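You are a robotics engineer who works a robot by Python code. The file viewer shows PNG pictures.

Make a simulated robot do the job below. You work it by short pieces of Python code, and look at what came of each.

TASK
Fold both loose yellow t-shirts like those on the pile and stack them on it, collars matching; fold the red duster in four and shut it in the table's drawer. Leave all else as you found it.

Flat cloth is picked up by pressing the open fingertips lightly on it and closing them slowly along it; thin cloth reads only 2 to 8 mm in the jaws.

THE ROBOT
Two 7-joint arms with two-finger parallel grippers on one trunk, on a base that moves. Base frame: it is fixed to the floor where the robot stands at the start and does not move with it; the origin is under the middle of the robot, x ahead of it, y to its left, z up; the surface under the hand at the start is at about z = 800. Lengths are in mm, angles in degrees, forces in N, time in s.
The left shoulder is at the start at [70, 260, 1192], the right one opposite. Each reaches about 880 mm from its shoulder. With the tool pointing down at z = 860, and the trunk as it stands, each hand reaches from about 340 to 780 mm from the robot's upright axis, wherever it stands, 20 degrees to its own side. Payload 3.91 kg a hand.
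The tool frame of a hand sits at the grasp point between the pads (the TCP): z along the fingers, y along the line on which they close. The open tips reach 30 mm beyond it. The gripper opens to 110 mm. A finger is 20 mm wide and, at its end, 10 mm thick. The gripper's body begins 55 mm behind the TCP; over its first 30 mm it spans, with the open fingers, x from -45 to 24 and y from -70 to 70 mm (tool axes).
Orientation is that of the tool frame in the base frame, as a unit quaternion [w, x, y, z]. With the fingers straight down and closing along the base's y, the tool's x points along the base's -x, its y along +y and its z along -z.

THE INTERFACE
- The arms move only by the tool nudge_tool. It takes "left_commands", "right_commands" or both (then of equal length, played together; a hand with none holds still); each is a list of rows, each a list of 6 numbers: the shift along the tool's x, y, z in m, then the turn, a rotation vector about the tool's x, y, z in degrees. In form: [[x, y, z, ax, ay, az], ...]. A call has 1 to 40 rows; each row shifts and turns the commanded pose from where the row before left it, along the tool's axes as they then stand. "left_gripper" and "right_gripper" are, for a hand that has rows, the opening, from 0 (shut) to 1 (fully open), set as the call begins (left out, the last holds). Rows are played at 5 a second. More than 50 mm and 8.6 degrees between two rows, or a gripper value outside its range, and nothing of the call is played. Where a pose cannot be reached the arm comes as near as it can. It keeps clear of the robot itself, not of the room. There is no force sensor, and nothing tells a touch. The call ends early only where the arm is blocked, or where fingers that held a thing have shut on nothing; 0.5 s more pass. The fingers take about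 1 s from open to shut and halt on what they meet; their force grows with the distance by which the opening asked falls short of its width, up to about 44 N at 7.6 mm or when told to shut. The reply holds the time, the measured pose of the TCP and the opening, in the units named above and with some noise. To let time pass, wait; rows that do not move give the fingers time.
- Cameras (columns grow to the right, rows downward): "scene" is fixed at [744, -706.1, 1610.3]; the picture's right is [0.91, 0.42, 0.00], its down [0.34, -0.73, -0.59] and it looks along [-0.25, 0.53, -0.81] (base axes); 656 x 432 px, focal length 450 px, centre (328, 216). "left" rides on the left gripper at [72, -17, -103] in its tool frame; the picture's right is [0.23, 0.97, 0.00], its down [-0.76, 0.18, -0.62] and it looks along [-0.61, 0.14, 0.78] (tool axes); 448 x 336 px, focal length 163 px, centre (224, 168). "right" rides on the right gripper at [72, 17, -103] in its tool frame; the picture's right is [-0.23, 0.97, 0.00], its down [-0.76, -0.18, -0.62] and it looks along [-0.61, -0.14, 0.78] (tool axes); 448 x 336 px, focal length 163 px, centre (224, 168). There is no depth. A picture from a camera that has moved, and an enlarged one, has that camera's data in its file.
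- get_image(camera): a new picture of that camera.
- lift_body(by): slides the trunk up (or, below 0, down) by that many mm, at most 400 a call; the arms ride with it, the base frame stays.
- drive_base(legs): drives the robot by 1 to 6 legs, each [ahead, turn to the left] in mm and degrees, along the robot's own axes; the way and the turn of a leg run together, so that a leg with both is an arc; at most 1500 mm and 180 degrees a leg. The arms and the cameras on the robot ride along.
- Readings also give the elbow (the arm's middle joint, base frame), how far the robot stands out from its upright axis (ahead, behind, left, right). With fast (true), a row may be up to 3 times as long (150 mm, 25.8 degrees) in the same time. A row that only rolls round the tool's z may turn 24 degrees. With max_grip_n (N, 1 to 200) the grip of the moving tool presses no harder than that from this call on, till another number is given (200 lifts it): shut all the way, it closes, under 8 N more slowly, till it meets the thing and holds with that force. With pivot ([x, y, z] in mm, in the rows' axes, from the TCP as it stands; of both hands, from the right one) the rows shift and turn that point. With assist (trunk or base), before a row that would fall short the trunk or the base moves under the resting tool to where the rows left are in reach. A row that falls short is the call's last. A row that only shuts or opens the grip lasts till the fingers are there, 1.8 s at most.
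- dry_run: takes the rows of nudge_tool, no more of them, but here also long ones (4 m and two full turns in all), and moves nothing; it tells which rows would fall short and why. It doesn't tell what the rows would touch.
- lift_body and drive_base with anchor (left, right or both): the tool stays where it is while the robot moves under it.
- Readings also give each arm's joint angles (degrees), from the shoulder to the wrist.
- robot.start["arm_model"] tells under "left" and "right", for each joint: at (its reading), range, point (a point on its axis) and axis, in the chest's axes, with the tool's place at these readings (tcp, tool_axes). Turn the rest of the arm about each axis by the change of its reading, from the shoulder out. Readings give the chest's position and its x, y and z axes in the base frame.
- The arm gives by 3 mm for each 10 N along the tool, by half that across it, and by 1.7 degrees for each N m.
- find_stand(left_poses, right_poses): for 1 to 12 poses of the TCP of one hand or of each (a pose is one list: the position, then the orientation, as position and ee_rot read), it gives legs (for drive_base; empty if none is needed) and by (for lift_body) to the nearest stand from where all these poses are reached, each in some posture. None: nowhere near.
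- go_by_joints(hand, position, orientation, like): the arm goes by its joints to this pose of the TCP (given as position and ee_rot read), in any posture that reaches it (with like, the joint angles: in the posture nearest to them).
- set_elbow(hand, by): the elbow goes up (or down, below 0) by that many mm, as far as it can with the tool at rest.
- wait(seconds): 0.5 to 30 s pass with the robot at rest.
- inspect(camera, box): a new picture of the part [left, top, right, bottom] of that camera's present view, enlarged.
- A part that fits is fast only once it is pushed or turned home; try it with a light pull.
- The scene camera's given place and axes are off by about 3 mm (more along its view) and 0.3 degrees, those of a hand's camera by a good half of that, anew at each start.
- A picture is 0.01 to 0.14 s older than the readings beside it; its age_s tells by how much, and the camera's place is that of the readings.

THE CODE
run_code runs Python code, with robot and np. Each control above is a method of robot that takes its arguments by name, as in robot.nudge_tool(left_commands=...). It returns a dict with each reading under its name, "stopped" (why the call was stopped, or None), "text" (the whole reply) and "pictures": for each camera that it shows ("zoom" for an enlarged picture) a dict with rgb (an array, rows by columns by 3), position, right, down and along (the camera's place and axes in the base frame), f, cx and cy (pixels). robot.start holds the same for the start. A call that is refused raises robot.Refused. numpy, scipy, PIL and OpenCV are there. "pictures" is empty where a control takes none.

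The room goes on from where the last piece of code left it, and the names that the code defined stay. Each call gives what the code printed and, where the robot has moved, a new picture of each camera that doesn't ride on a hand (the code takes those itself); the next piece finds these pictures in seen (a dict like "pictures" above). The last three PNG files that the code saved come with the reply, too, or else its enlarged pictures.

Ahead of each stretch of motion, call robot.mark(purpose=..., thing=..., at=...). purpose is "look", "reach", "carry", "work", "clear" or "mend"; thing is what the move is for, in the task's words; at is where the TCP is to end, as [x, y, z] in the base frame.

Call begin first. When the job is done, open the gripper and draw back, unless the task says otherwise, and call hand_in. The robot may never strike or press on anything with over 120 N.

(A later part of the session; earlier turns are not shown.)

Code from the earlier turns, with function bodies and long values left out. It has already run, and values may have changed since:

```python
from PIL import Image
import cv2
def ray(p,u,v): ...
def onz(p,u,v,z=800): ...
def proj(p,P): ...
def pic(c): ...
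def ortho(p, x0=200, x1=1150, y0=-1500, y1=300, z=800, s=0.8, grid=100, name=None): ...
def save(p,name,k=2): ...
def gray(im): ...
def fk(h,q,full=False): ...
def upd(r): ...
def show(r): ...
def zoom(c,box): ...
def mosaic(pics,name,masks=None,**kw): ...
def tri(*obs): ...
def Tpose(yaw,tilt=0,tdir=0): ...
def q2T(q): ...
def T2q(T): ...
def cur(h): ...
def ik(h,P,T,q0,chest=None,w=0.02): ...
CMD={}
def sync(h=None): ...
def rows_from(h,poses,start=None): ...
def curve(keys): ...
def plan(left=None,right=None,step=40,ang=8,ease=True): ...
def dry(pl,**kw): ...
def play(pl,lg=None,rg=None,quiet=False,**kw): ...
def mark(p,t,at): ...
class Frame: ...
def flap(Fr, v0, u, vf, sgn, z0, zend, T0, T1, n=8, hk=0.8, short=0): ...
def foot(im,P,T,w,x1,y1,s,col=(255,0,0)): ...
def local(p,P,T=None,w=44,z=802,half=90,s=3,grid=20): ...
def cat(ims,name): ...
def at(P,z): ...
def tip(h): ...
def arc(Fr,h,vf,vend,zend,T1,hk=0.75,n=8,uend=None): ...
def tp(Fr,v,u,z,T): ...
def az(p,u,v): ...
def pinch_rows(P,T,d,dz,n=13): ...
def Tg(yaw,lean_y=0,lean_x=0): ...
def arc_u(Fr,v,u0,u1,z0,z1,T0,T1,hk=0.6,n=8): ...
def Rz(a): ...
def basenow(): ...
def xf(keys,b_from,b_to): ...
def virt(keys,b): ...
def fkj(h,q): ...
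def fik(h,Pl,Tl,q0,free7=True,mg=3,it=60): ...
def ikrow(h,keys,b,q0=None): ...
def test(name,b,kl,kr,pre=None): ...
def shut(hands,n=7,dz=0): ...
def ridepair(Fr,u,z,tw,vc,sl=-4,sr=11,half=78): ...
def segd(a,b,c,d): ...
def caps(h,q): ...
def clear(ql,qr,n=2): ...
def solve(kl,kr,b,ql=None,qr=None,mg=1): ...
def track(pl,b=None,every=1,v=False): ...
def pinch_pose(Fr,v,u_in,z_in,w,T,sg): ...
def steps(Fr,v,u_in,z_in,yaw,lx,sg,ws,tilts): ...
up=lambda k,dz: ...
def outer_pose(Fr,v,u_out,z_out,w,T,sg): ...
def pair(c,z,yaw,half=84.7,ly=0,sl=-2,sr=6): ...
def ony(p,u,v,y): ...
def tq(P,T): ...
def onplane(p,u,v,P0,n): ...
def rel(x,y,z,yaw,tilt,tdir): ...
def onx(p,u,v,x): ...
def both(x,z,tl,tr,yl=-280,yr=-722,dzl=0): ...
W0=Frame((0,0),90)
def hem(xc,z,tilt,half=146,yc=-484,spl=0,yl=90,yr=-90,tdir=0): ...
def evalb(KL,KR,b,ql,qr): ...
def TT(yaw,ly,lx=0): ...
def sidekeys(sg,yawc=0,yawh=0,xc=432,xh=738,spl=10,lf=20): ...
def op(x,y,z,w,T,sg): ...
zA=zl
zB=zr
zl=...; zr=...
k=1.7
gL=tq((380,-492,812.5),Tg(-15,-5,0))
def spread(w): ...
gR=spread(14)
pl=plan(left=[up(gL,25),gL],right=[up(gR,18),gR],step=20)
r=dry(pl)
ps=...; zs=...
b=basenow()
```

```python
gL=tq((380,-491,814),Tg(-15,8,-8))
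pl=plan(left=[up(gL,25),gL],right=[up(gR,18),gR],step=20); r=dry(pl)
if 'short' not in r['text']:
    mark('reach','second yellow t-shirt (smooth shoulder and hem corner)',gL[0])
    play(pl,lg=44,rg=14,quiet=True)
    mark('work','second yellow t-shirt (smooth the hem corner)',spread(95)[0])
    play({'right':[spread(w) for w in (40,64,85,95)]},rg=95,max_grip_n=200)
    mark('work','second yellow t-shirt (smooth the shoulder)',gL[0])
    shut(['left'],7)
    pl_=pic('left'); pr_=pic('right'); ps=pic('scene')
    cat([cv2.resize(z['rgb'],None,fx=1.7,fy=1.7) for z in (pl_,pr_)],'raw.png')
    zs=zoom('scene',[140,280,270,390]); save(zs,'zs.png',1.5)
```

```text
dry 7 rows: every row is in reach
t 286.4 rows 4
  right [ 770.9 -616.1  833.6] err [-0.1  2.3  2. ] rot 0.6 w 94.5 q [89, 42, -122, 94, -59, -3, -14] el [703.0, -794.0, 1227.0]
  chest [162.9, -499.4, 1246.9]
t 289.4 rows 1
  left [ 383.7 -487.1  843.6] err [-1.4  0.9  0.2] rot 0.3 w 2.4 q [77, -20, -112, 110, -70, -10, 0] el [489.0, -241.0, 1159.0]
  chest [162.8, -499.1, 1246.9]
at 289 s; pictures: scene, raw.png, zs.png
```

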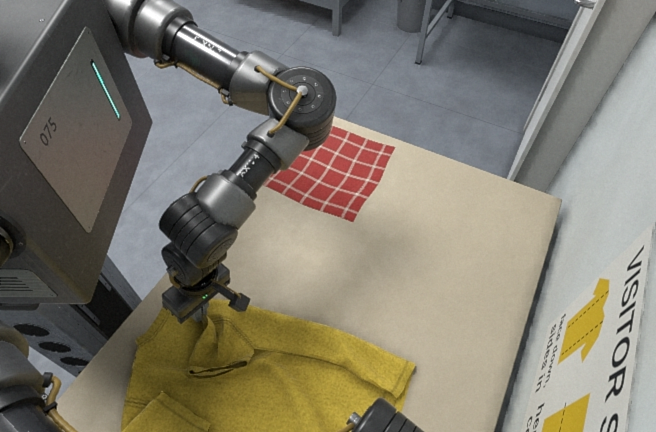

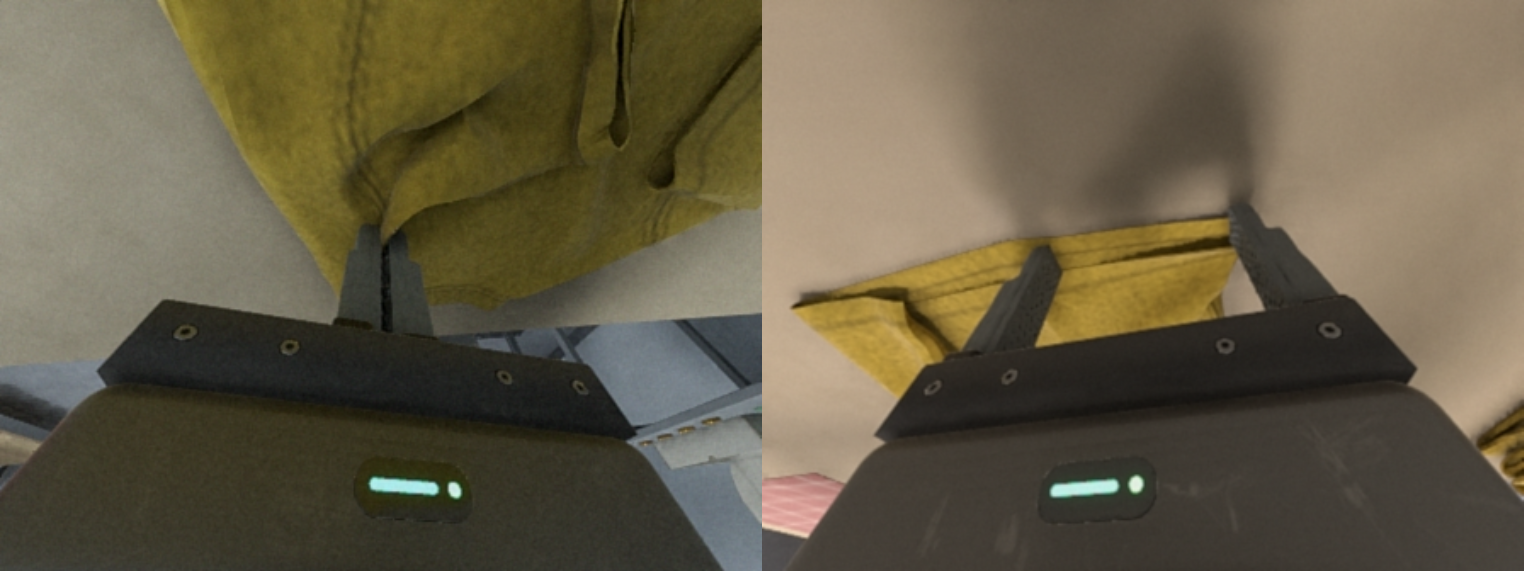

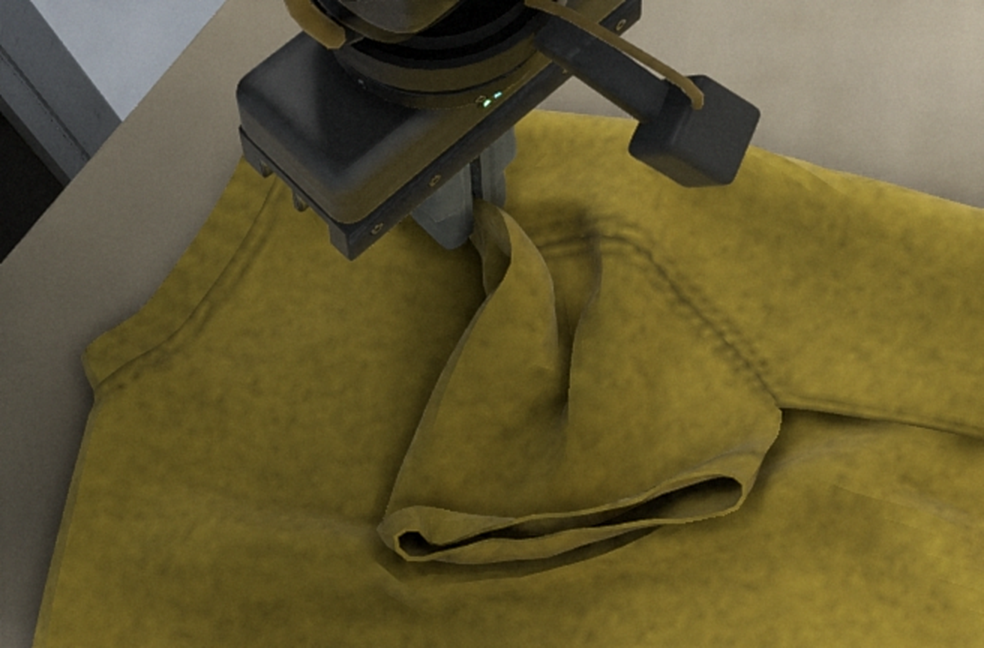

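```python
kl=[tq((368,-478,820),Tg(-5,8,-11)),tq((350,-468,814),Tg(8,8,-15))]
pl=plan(left=kl,step=14); r=dry(pl)
if 'short' not in r['text']:
    mark('work','second yellow t-shirt (smooth the shoulder)',kl[-1][0])
    play(pl,lg=0,max_grip_n=15)
    pl_=pic('left')
    zs=zoom('scene',[120,270,270,390]); 
    save(pl_,'l.png',2); save(zs,'zs.png',1.5)
    ortho(pl_,x0=260,x1=480,y0=-620,y1=-380,z=808,s=3,grid=20,name='o1.png');
```

```text
dry 5 rows: every row is in reach
t 290.8 rows 5
  left [ 356.1 -462.3  843.3] err [-0.9  0.5  0.6] rot 0.3 w 2.7 q [73, -13, -110, 116, -69, -11, 21] el [480.0, -193.0, 1133.0]
  chest [162.9, -498.8, 1246.9]
at 291 s; pictures: scene, l.png, zs.png, o1.png
```

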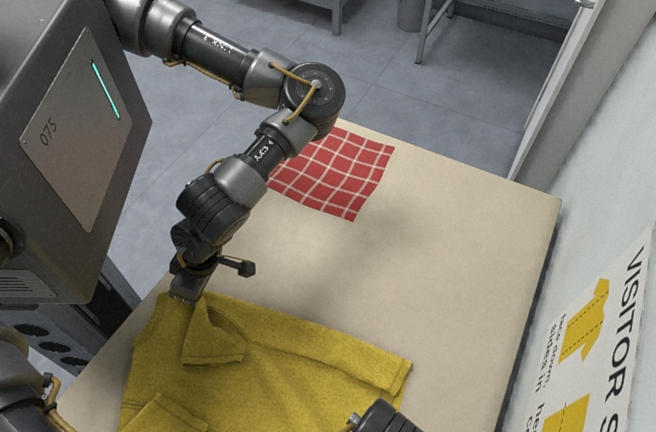

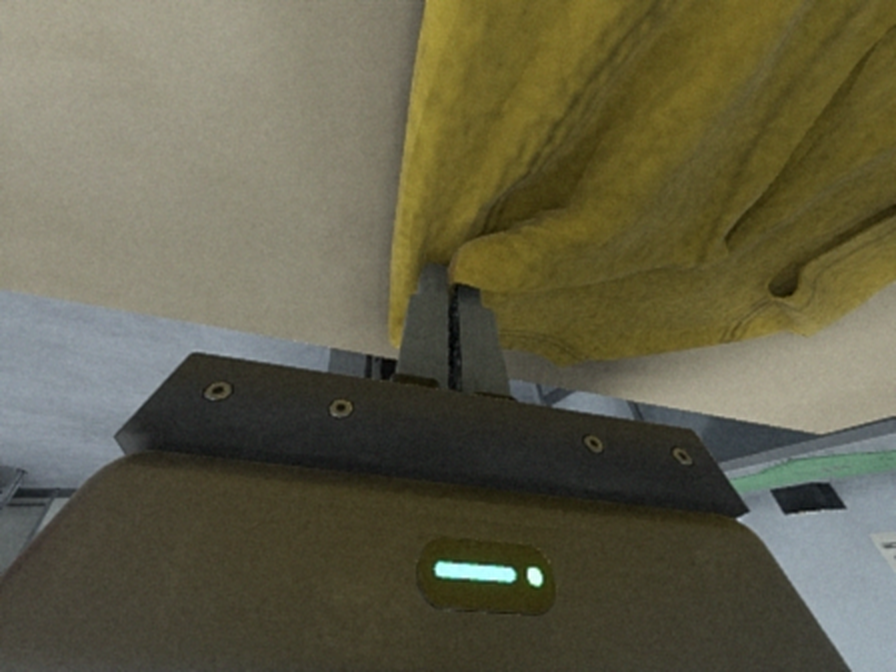

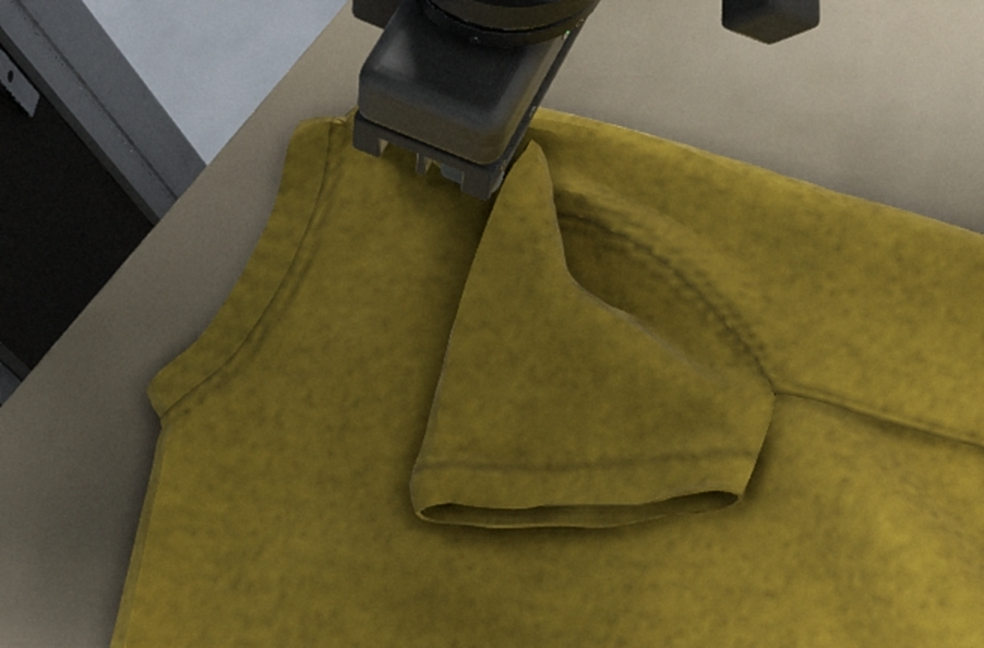

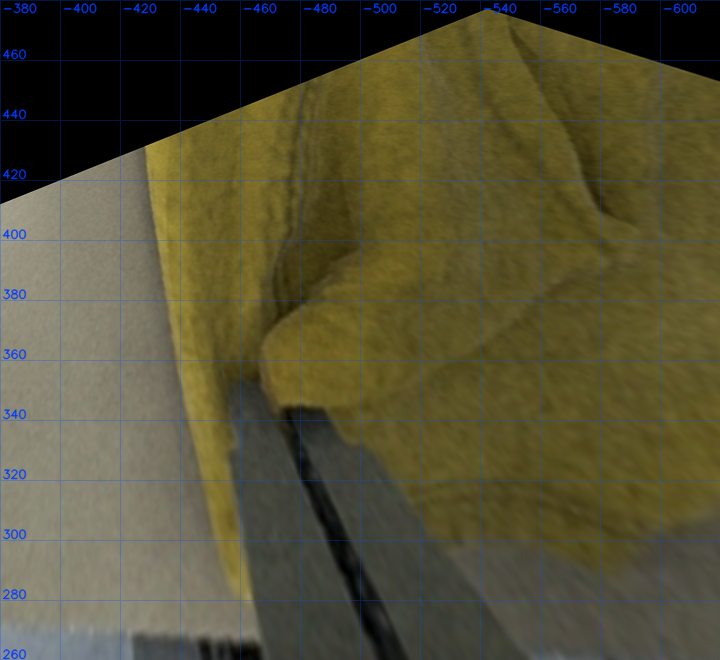

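```python
bN=np.array([163,-499,1247,-19.])
preR=tq((445,-625,872),Tg(18,0,0)); preL=tq((755,-655,866),Tg(4,0,3))
vR=virt([preR],bN)[0]; vL=virt([preL],bN)[0]; print(vR[0],vL[0])
kl=[tq((352,-474,828),Tg(8,10,-15)),tq((375,-450,875),Tg(15,8,-8)),tq((520,-290,890),Tg(32,2,0)),vL]
kr=[up(CMD['right'],14),tq((765,-605,865),Tg(6,0,0)),tq((640,-530,885),Tg(32,0,0)),vR]
pl=plan(left=kl,right=kr,step=38); r=dry(pl); m=track(pl,every=1)
if 'short' not in r['text'] and m>30:
    mark('clear','second yellow t-shirt',kl[1][0])
    play({'left':[CMD['left']]},lg=26,max_grip_n=200,quiet=True)
    mark('reach','right side of the second yellow t-shirt',preR[0])
    play(pl,lg=30,rg=40)
    ps0=pic('scene')
    r=robot.drive_base(legs=[[0,-43.3]]); show(r); sync(); print(basenow())
    pl_=pic('left'); pr_=pic('right'); ps=pic('scene')
    cat([cv2.resize(z['rgb'],None,fx=1.7,fy=1.7) for z in (pl_,pr_)],'raw.png')
    mosaic([ps,pl_,pr_],'m.png',x0=230,x1=830,y0=-800,y1=-230,z=804,s=0.9,grid=50)
```

```text
[ 454.5142188  -397.01027855  901.9       ] [ 699.5761279  -207.3194255   895.85888604]
dry 15 rows: every row is in reach
clearance [228, 215, 222, 246, 212, 178, 147, 120, 102, 104, 99, 99, 123, 142, 139]
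t 295.9 rows 15
  left [ 698.6 -205.6  896.5] err [-1.   1.7  0.6] rot 0.4 w 29.7 q [90, -3, -115, 59, -68, 10, -2] el [483.0, -123.0, 1239.0]
  right [ 454.4 -396.1  901.6] err [-0.1  0.9 -0.3] rot 0.3 w 40.5 q [92, -5, -112, 126, -71, -12, 2] el [649.0, -495.0, 1250.0]
  chest [163.5, -499.1, 1250.3]
t 298.4 stopped: None
  left [755.4, -647.6, 896.9] [0.001, 0.999, 0.037, 0.026] w 29.7 q [90.4, -3.3, -115.3, 59.0, -67.8, 10.1, -2.3] el [653.0, -442.0, 1240.0]
  right [446.8, -621.0, 901.3] [0.002, 0.987, 0.159, 0.001] w 40.5 q [91.7, -5.4, -112.4, 125.7, -70.6, -11.7, 2.0] el [522.0, -826.0, 1250.0]
  base [164.0, -499.2, -18.6] chest [163.7, -498.4, 1250.3]
[ 163.7        -498.4        1250.3         -18.54184719]
at 298 s; pictures: scene, raw.png, m.png
```

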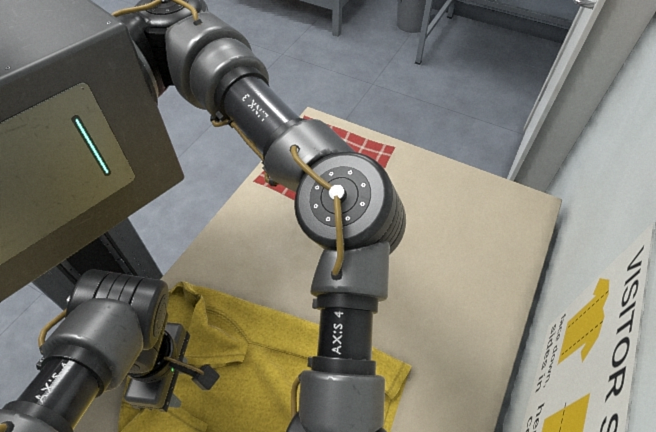

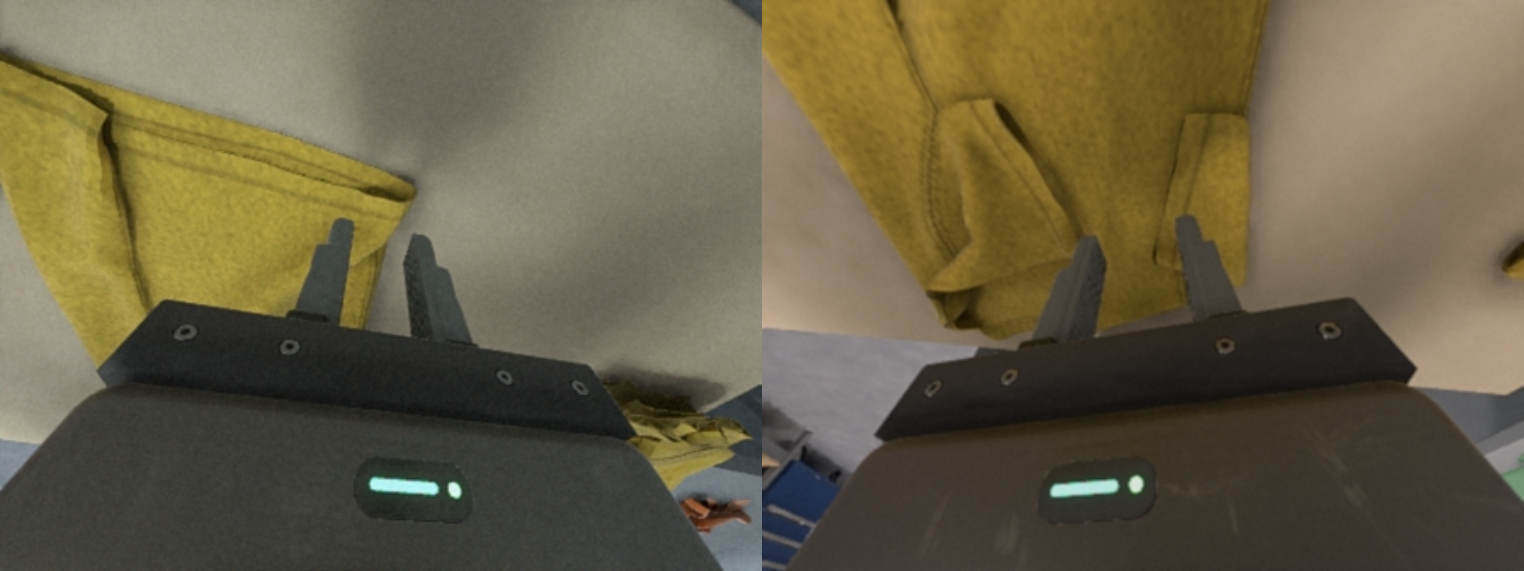

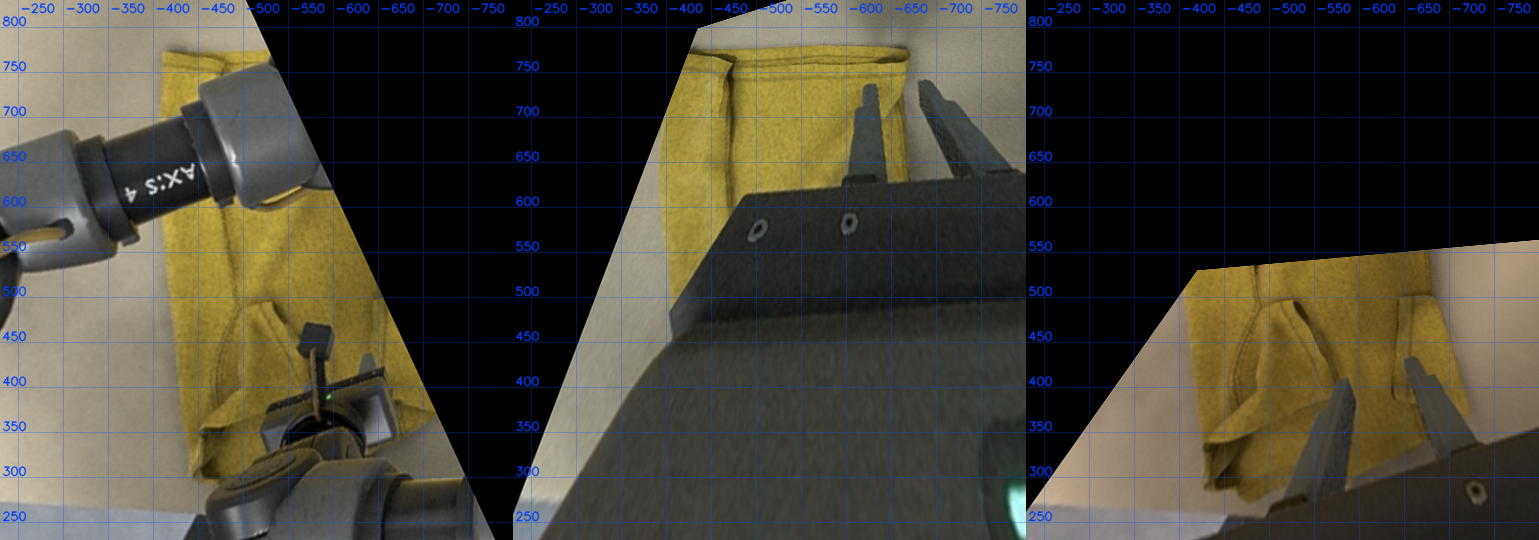

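```python
ortho(ps0,x0=260,x1=560,y0=-760,y1=-380,z=805,s=2.2,grid=20,name='o0.png')
ortho(pr_,x0=260,x1=560,y0=-760,y1=-380,z=805,s=2.2,grid=20,name='o1.png')
cat([np.array(Image.open('o0.png')),np.array(Image.open('o1.png'))],'o2.png')
zs=zoom('scene',[140,265,270,365]); zr=zoom('right',[70,50,290,215])
cat([cv2.resize(zs['rgb'],(780,600)),cv2.resize(zr['rgb'],(800,600))],'z.png')
ortho(pl_,x0=680,x1=810,y0=-700,y1=-400,z=803,s=3.5,grid=20,name='o3.png');
```

```text
at 298 s; pictures: o2.png, z.png, o3.png
```

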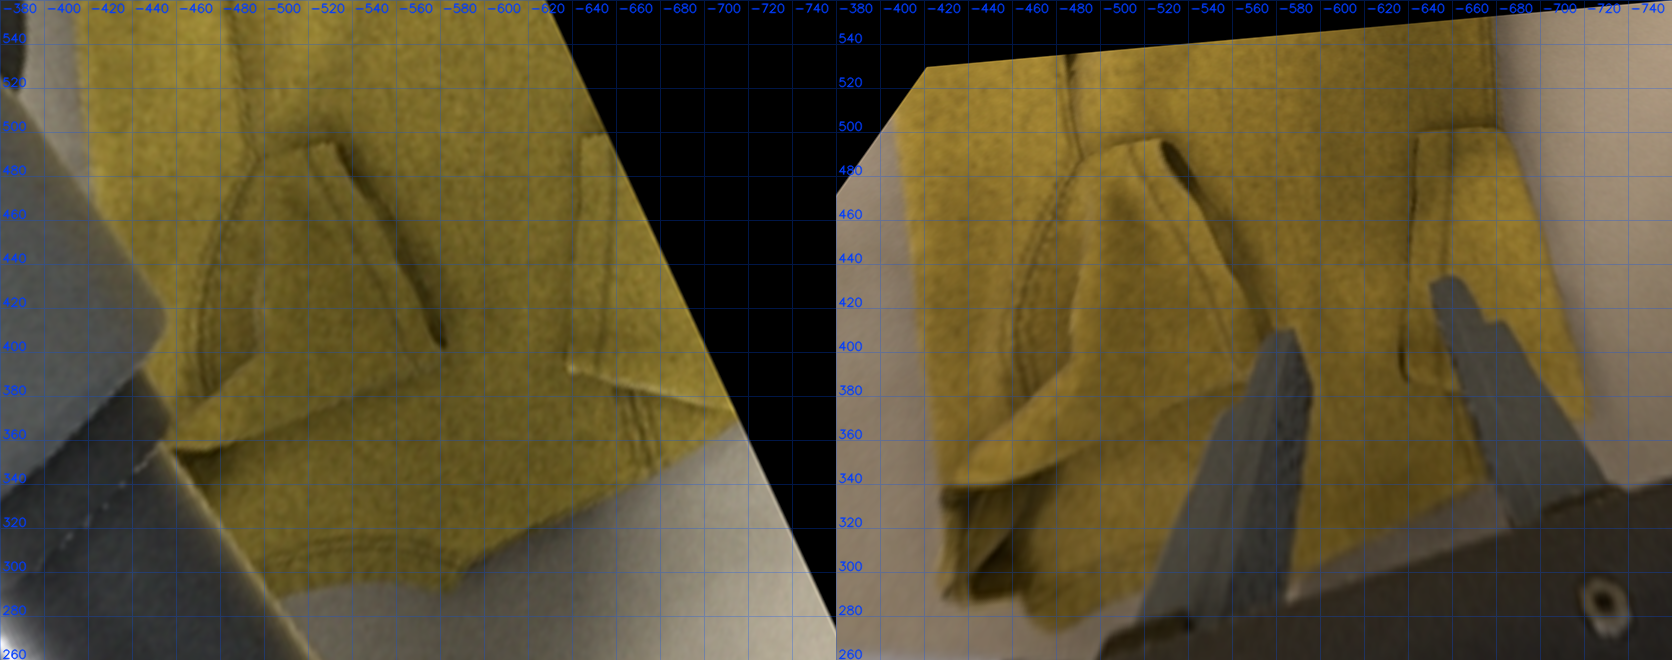

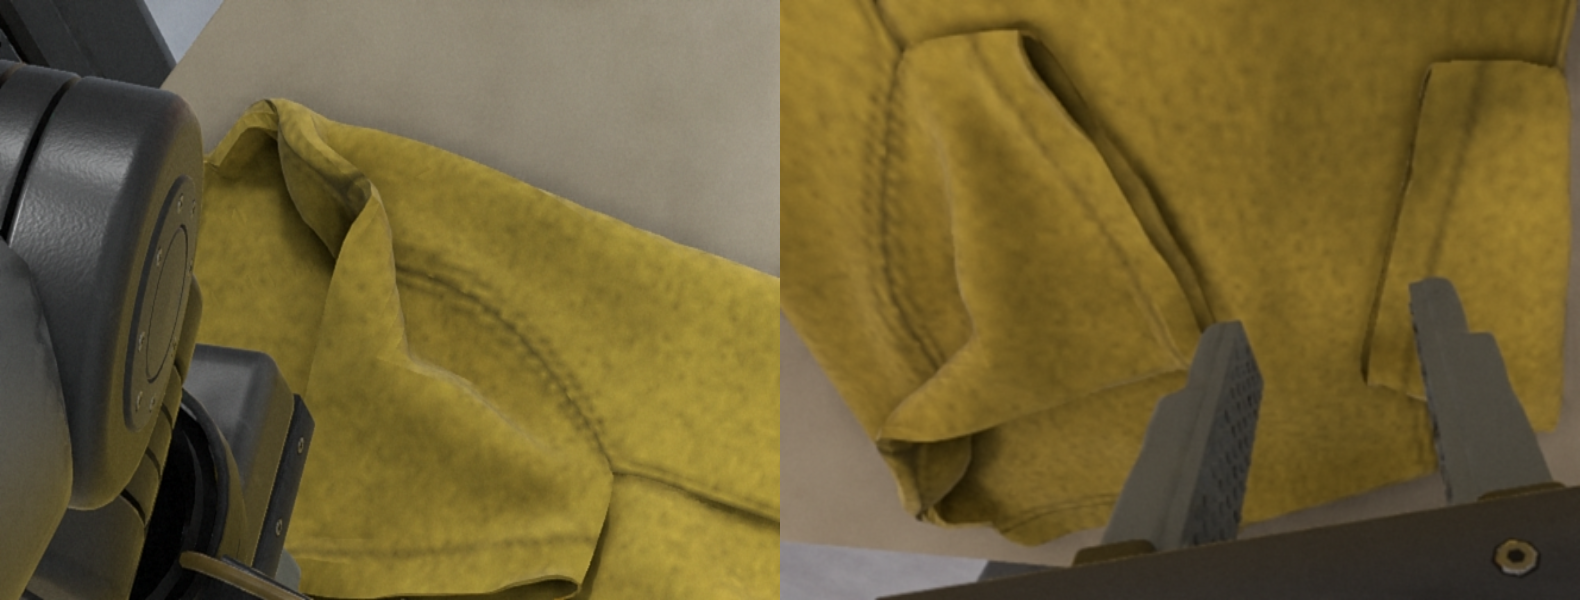

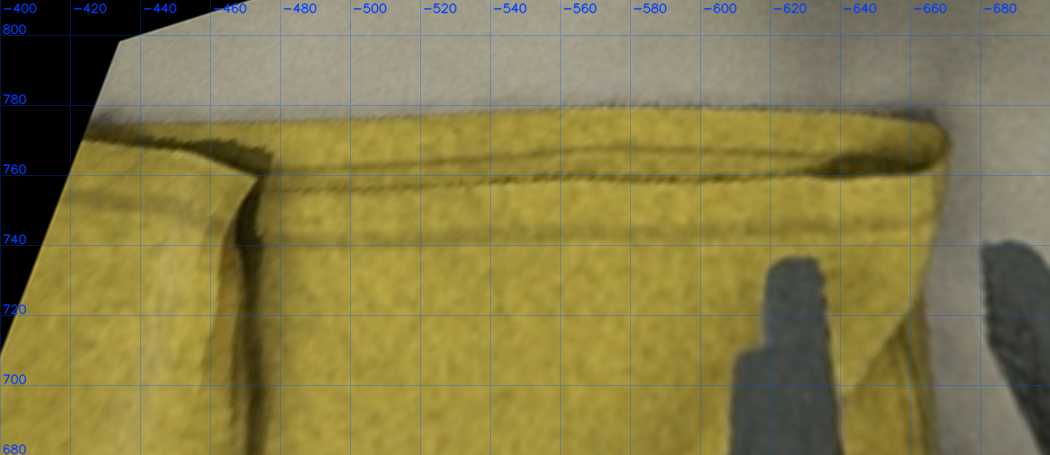

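```python
no=np.array([0.285,-0.959]); Sx=np.array([451,-777.])
def spr(w,dz):
    ln=np.degrees(np.arcsin(dz/(w+10))); p=Sx-no*183; return op(*p,801.5,w,Tg(16.5,ln,0),1)
gR0=spr(14,1.3)
TLp=Tg(3,-4,1); gL=op(747,-673,798,46,TLp,-1)
pl=plan(left=[up(gL,30),up(gL,14)],right=[up(gR0,25),gR0],step=22); r=dry(pl)
sw=[spr(w,d) for w,d in ((38,1.4),(60,1.7),(82,2.0),(100,2.3),(106,2.4))]
if 'short' not in r['text']:
    mark('reach','right side of the second yellow t-shirt',gR0[0])
    play(pl,lg=46,rg=14,max_grip_n=200)
    zr=zoom('right',[130,50,350,215])
    mark('work','right sleeve of the second yellow t-shirt (turn it out)',sw[-1][0])
    play({'right':sw},rg=106,max_grip_n=200)
    pl_=pic('left'); pr_=pic('right')
    cat([cv2.resize(z['rgb'],None,fx=1.7,fy=1.7) for z in (zr,pr_)],'raw.png')
    cat([local(pl_,gL[0],gL[1],46),local(pr_,CMD['right'][0]+[15,-50,0],None,106)],'loc.png')
```

```text
dry 6 rows: every row is in reach
t 300.6 rows 6
  left [ 744.9 -652.9  843.9] err [-0.5 -0.7 -0.3] rot 0.3 w 45.6 q [84, -10, -121, 46, -68, 15, -8] el [627.0, -480.0, 1198.0]
  right [ 400.  -606.5  833.2] err [-0.4  0.1  0.8] rot 0.3 w 14.3 q [82, -14, -121, 123, -73, -22, 11] el [520.0, -773.0, 1182.0]
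  chest [163.2, -499.3, 1250.3]
t 302.4 rows 5
  right [ 413.3 -651.4  833.5] err [-0.4  0.3  0.7] rot 0.3 w 106.1 q [82, -3, -121, 126, -69, -24, 2] el [514.0, -841.0, 1185.0]
  chest [163.4, -499.0, 1250.3]
at 303 s; pictures: scene, raw.png, loc.png
```

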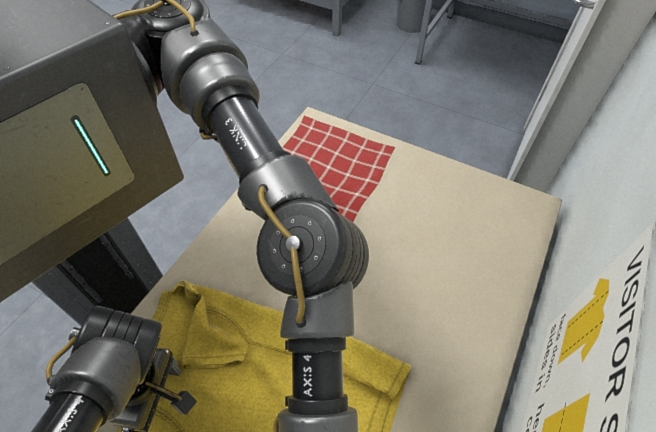

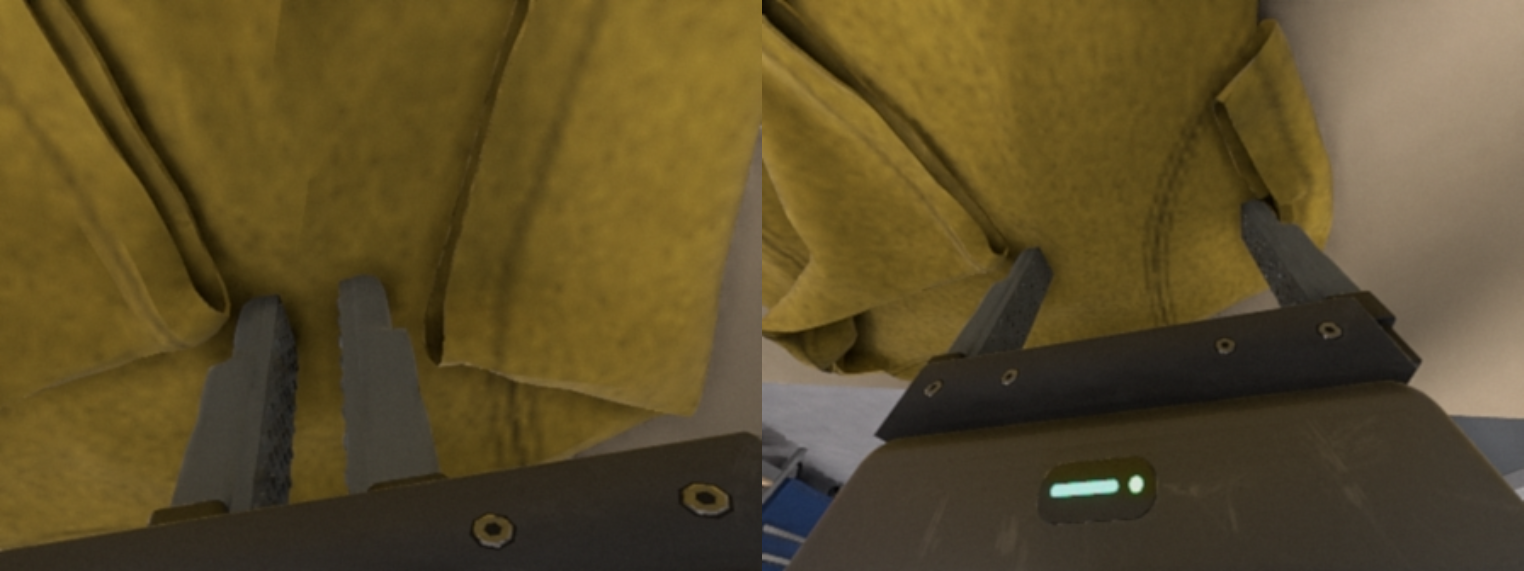

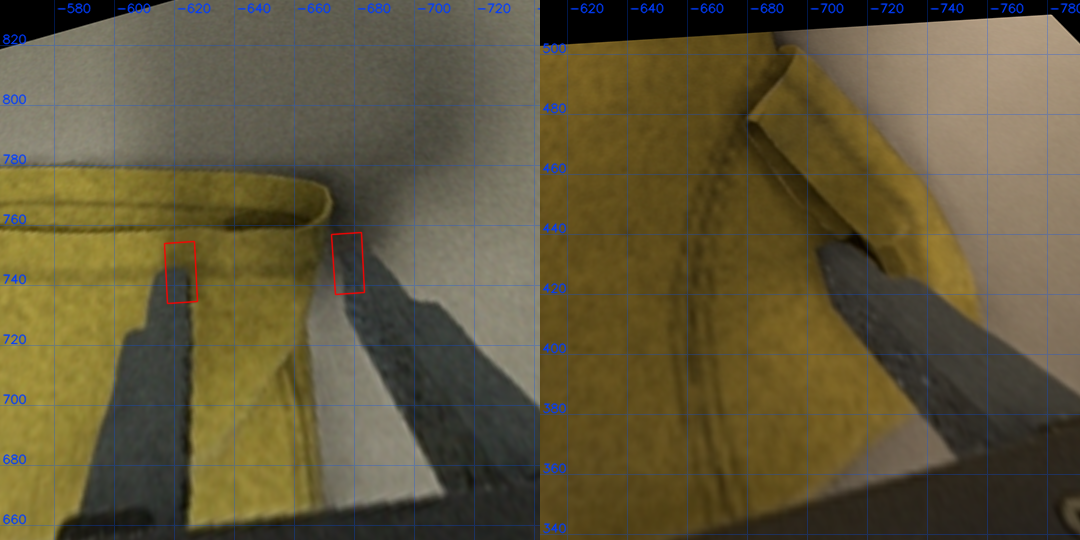

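```python
rows=[op(429,-705,804,100,Tg(18,-3,0),-1),op(433,-716,804.3,78,Tg(21,-6,0),-1),op(438,-729,804.5,56,Tg(24,-9,0),-1),op(444,-743,804.5,46,Tg(27,-10,0),-1),op(450,-758,804.5,46,Tg(30,-10,0),-1),op(456,-772,804.5,46,Tg(32,-9,0),-1),op(461,-784,804.5,46,Tg(34,-7,0),-1)]
pl={'right':rows}; r=dry(pl)
if 'short' not in r['text']:
    mark('work','right sleeve of the second yellow t-shirt (turn it out)',rows[-1][0])
    play(pl,rg=46)
    pr_=pic('right'); save(pr_,'r.png',2)
    cat([local(pr_,CMD['right'][0],CMD['right'][1],46)],'loc.png')
```

```text
dry 7 rows: every row is in reach
t 309.2 rows 7
  right [ 450.6 -768.9  838.3] err [ 0.3 -0.8  0. ] rot 0.3 w 45.6 q [86, 24, -121, 122, -58, -15, -50] el [442.0, -1004.0, 1209.0]
  chest [163.4, -499.3, 1251.3]
at 310 s; pictures: scene, r.png, loc.png
```

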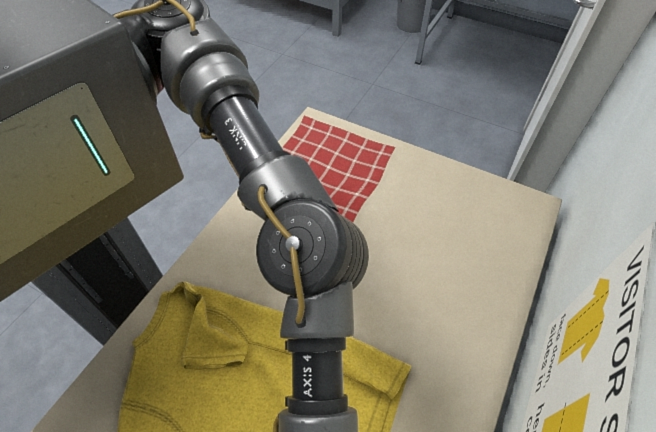

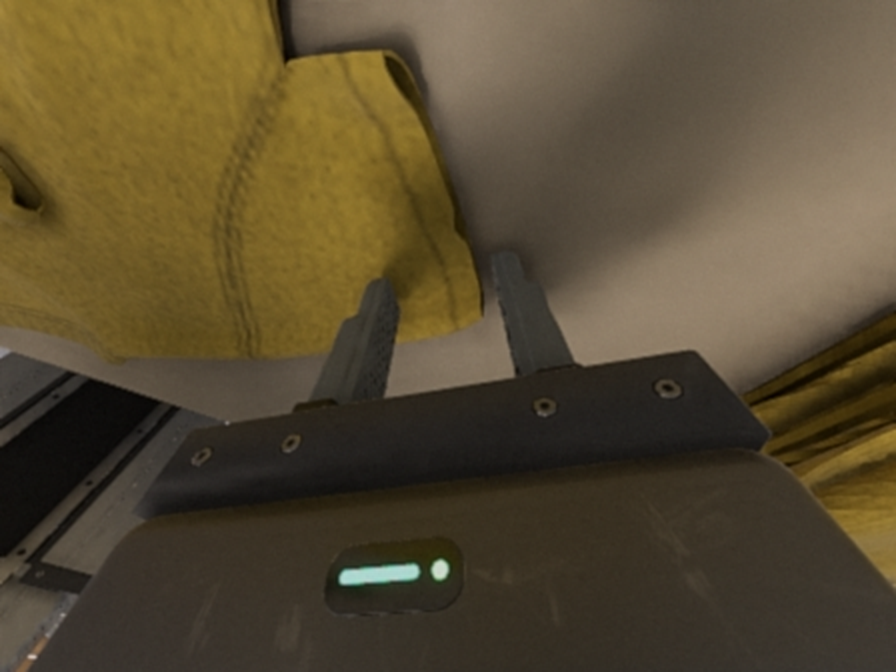

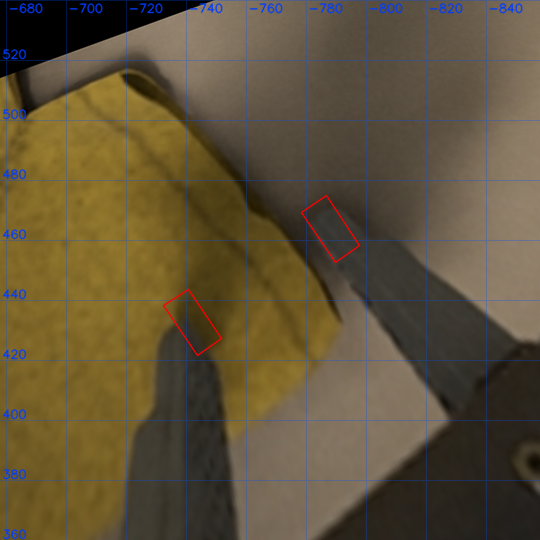

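```python
gR=op(451,-786,798,46,Tg(35,-4,0),-1); gL=op(747,-672,798,46,TLp,-1)
mark('reach','right side of the second yellow t-shirt',gR[0])
pl=plan(left=[up(gL,7),gL],right=[up(gR,5),gR],step=10); play(pl,quiet=True)
mark('work','right side of the second yellow t-shirt',gR[0])
shut(['left','right'],7)
pl_=pic('left'); pr_=pic('right'); ps=pic('scene')
cat([cv2.resize(z['rgb'],None,fx=1.7,fy=1.7) for z in (pl_,pr_)],'raw.png')
mosaic([ps,pl_,pr_],'m.png',x0=230,x1=830,y0=-850,y1=-350,z=804,s=1.05,grid=50)
print(tip('left'),tip('right'))
```

```text
t 314.4 rows 1
  left [ 744.8 -651.2  832.1] err [-0.6  0.   1.9] rot 0.2 w 3.8 q [83, -11, -122, 43, -66, 15, -9] el [624.0, -482.0, 1189.0]
  right [ 438.8 -768.5  831.8] err [-0.2  0.4  1.6] rot 0.4 w 3.8 q [85, 23, -122, 124, -60, -20, -47] el [447.0, -996.0, 1202.0]
  chest [162.6, -498.9, 1251.3]
[ 745.77124298 -649.0889362   800.30161303] [ 437.83987764 -767.20539749  800.30196363]
at 314 s; pictures: scene, raw.png, m.png
```

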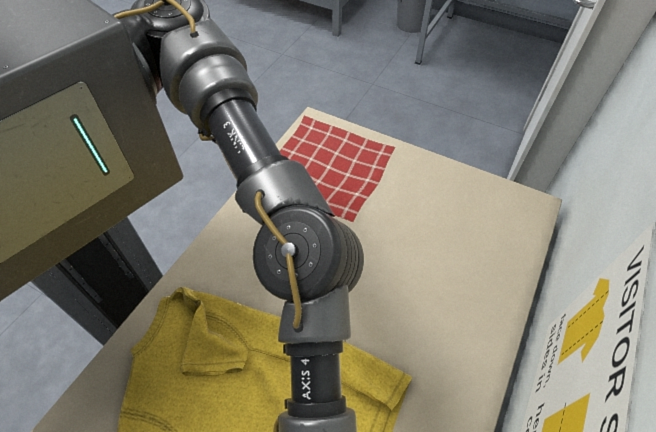

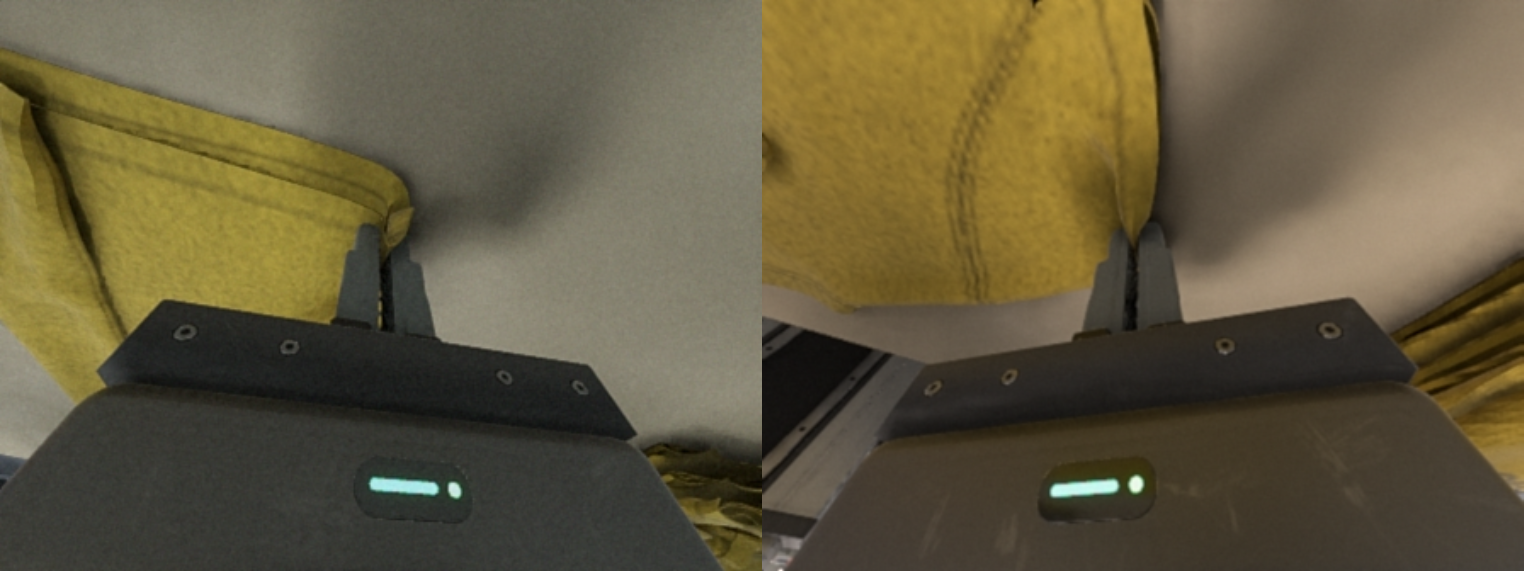

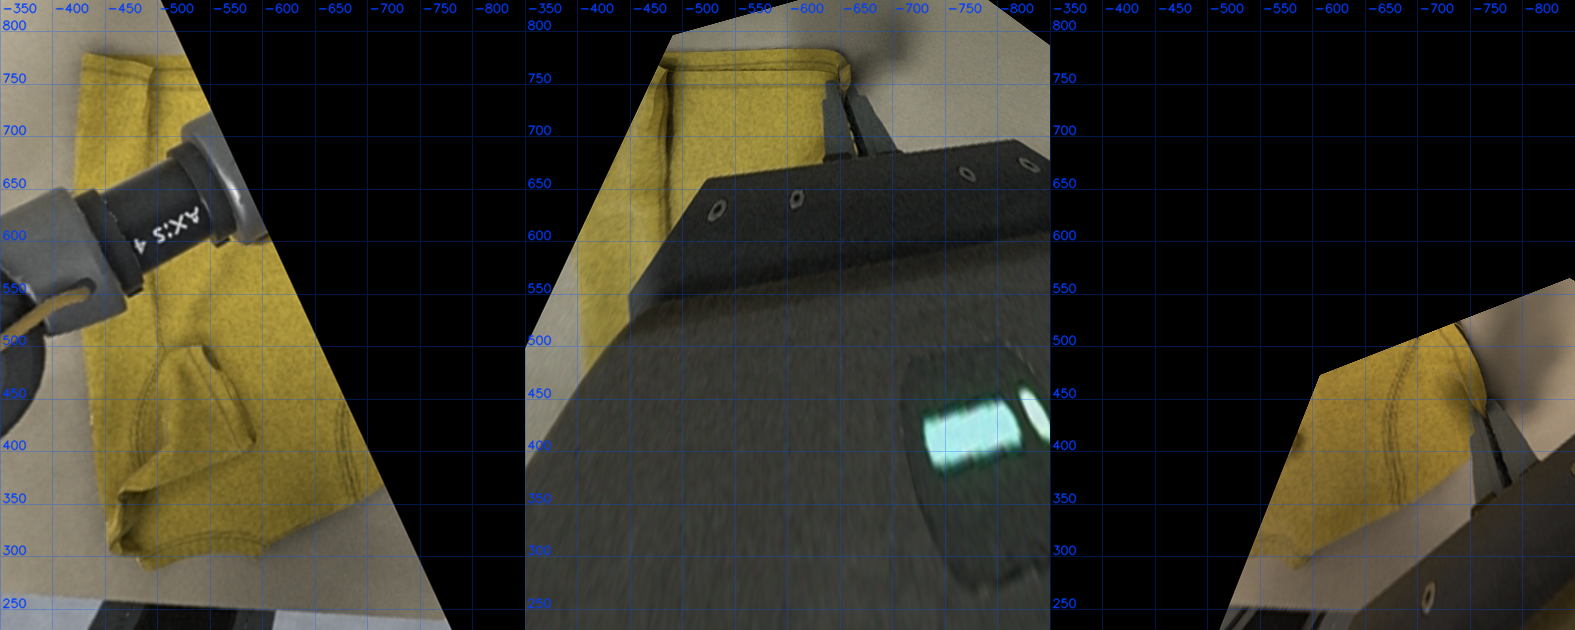

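```python
kr=arc(W0,'right',0,-513,823,Tg(-28,-3,0),hk=0.86,uend=429)
kl=arc(W0,'left',0,-609,812.5,Tg(2,20,3),hk=1.1,uend=745)
pl=plan(left=kl,right=kr,step=24); r=dry(pl); m=track(pl,every=2)
if 'short' not in r['text'] and m>20:
    mark('work','second yellow t-shirt (fold the right side in)',kr[-1][0])
    play(pl,lg=0,rg=0,max_grip_n=18)
    pl_=pic('left'); pr_=pic('right'); ps=pic('scene')
    cat([cv2.resize(z['rgb'],None,fx=1.7,fy=1.7) for z in (pl_,pr_)],'raw.png')
    mosaic([ps,pl_,pr_],'m.png',x0=230,x1=830,y0=-850,y1=-350,z=806,s=1.05,grid=50)
```

```text
dry 17 rows: every row is in reach
clearance [172, 178, 172, 168, 165, 165, 161, 146, 151]
t 318.9 rows 17
  left [ 742.8 -600.5  840.3] err [-0.4 -1.7 -0.4] rot 0.3 w 3.2 q [82, 19, -110, 83, -46, -6, -7] el [685.0, -300.0, 1186.0]
  right [ 428.3 -514.8  853.3] err [ 0.  -0.4  0.3] rot 0.4 w 3.5 q [84, -21, -116, 113, -69, -17, 52] el [521.0, -723.0, 1200.0]
  chest [163.5, -499.1, 1251.2]
at 319 s; pictures: scene, raw.png, m.png
```

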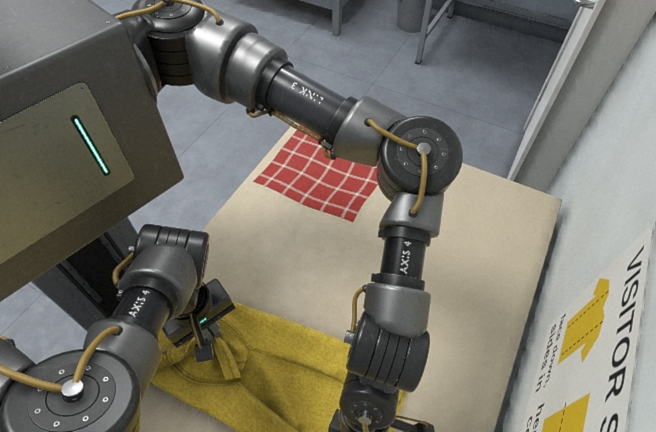

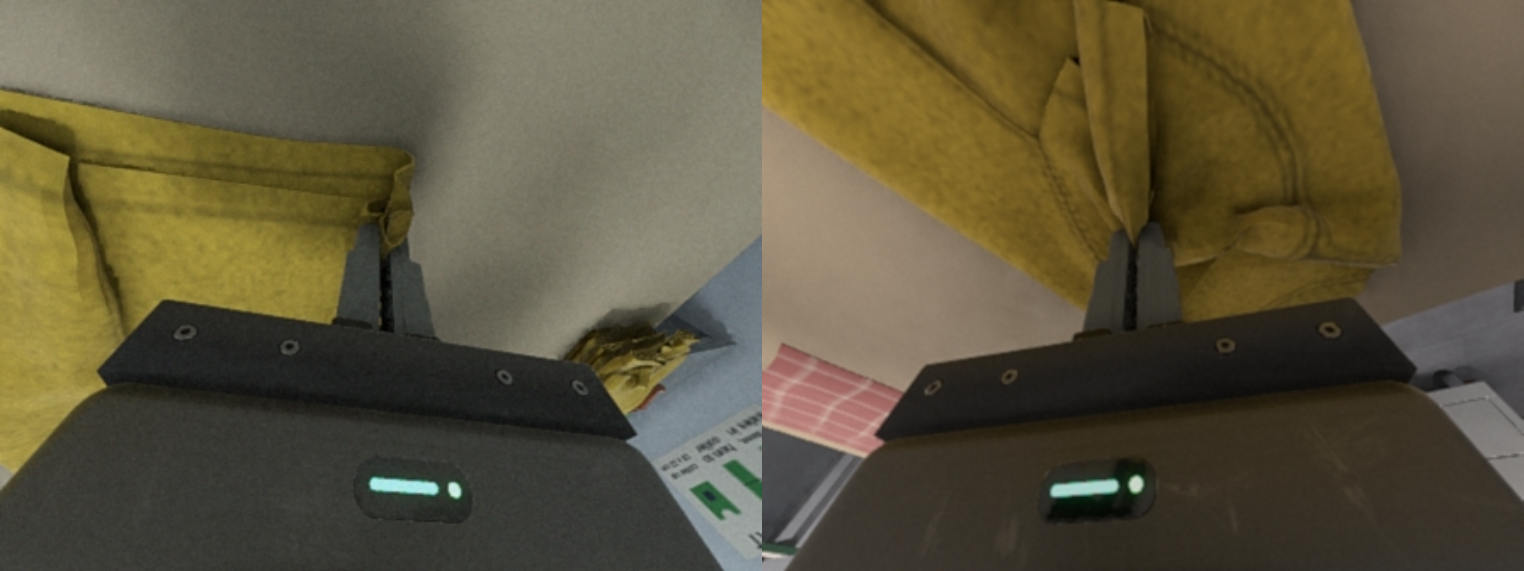

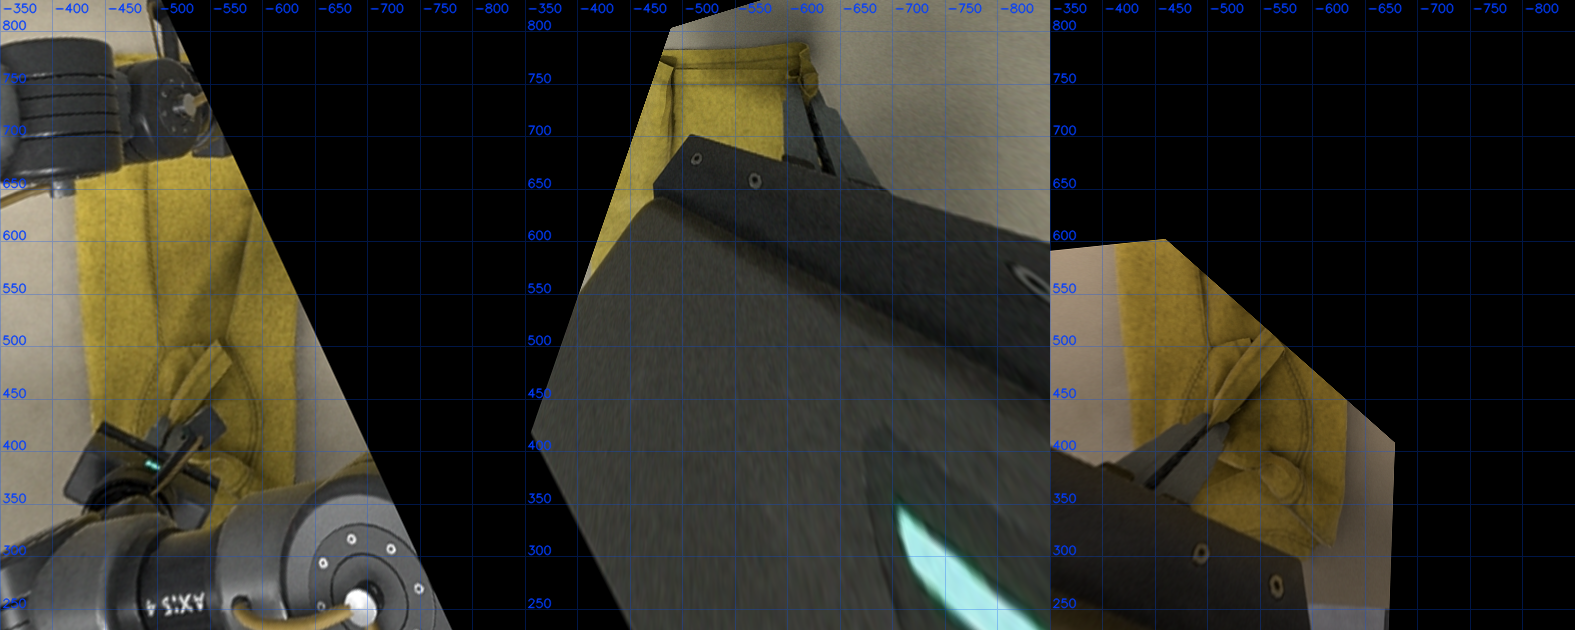

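```python
kr=[op(426,-516,822,30,Tg(-28,-5,0),-1),op(438,-492,822,30,Tg(-28,-9,0),-1),op(452,-466,822,30,Tg(-28,-16,0),-1),op(458,-455,842,30,Tg(-26,-19,0),-1),tq((440,-480,885),Tg(-15,-12,0))]
kl=[tq((745,-596,811),Tg(2,12,3)),tq((745,-572,810.5),Tg(2,4,3)),tq((744,-545,811),Tg(2,0,3)),tq((744,-530,835),Tg(2,0,3)),tq((744,-515,885),Tg(2,0,3))]
pl=plan(left=kl,right=kr,step=20); r=dry(pl); m=track(pl,every=3)
if 'short' not in r['text'] and m>20:
    mark('work','second yellow t-shirt (smooth the right side)',kr[-1][0])
    play({h:[CMD[h]] for h in CMD},lg=30,rg=30,max_grip_n=200,quiet=True)
    play(pl)
    pl_=pic('left'); pr_=pic('right'); ps=pic('scene')
    cat([cv2.resize(z['rgb'],None,fx=1.7,fy=1.7) for z in (pl_,pr_)],'raw.png')
    mosaic([ps,pl_,pr_],'m.png',x0=230,x1=830,y0=-850,y1=-350,z=806,s=1.05,grid=50)
```

```text
dry 9 rows: every row is in reach
clearance [146, 134, 143]
t 322.5 rows 9
  left [ 741.8 -516.7  914.7] err [-0.6 -1.6 -0.3] rot 0.1 w 30.2 q [94, 19, -113, 91, -68, 1, 2] el [691.0, -301.0, 1266.0]
  right [ 438.7 -486.6  914.7] err [ 0.3 -0.6  0.4] rot 0.4 w 30.5 q [87, -17, -105, 118, -69, -17, 40] el [525.0, -746.0, 1225.0]
  chest [163.7, -499.2, 1250.2]
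at 323 s; pictures: scene, raw.png, m.png
```

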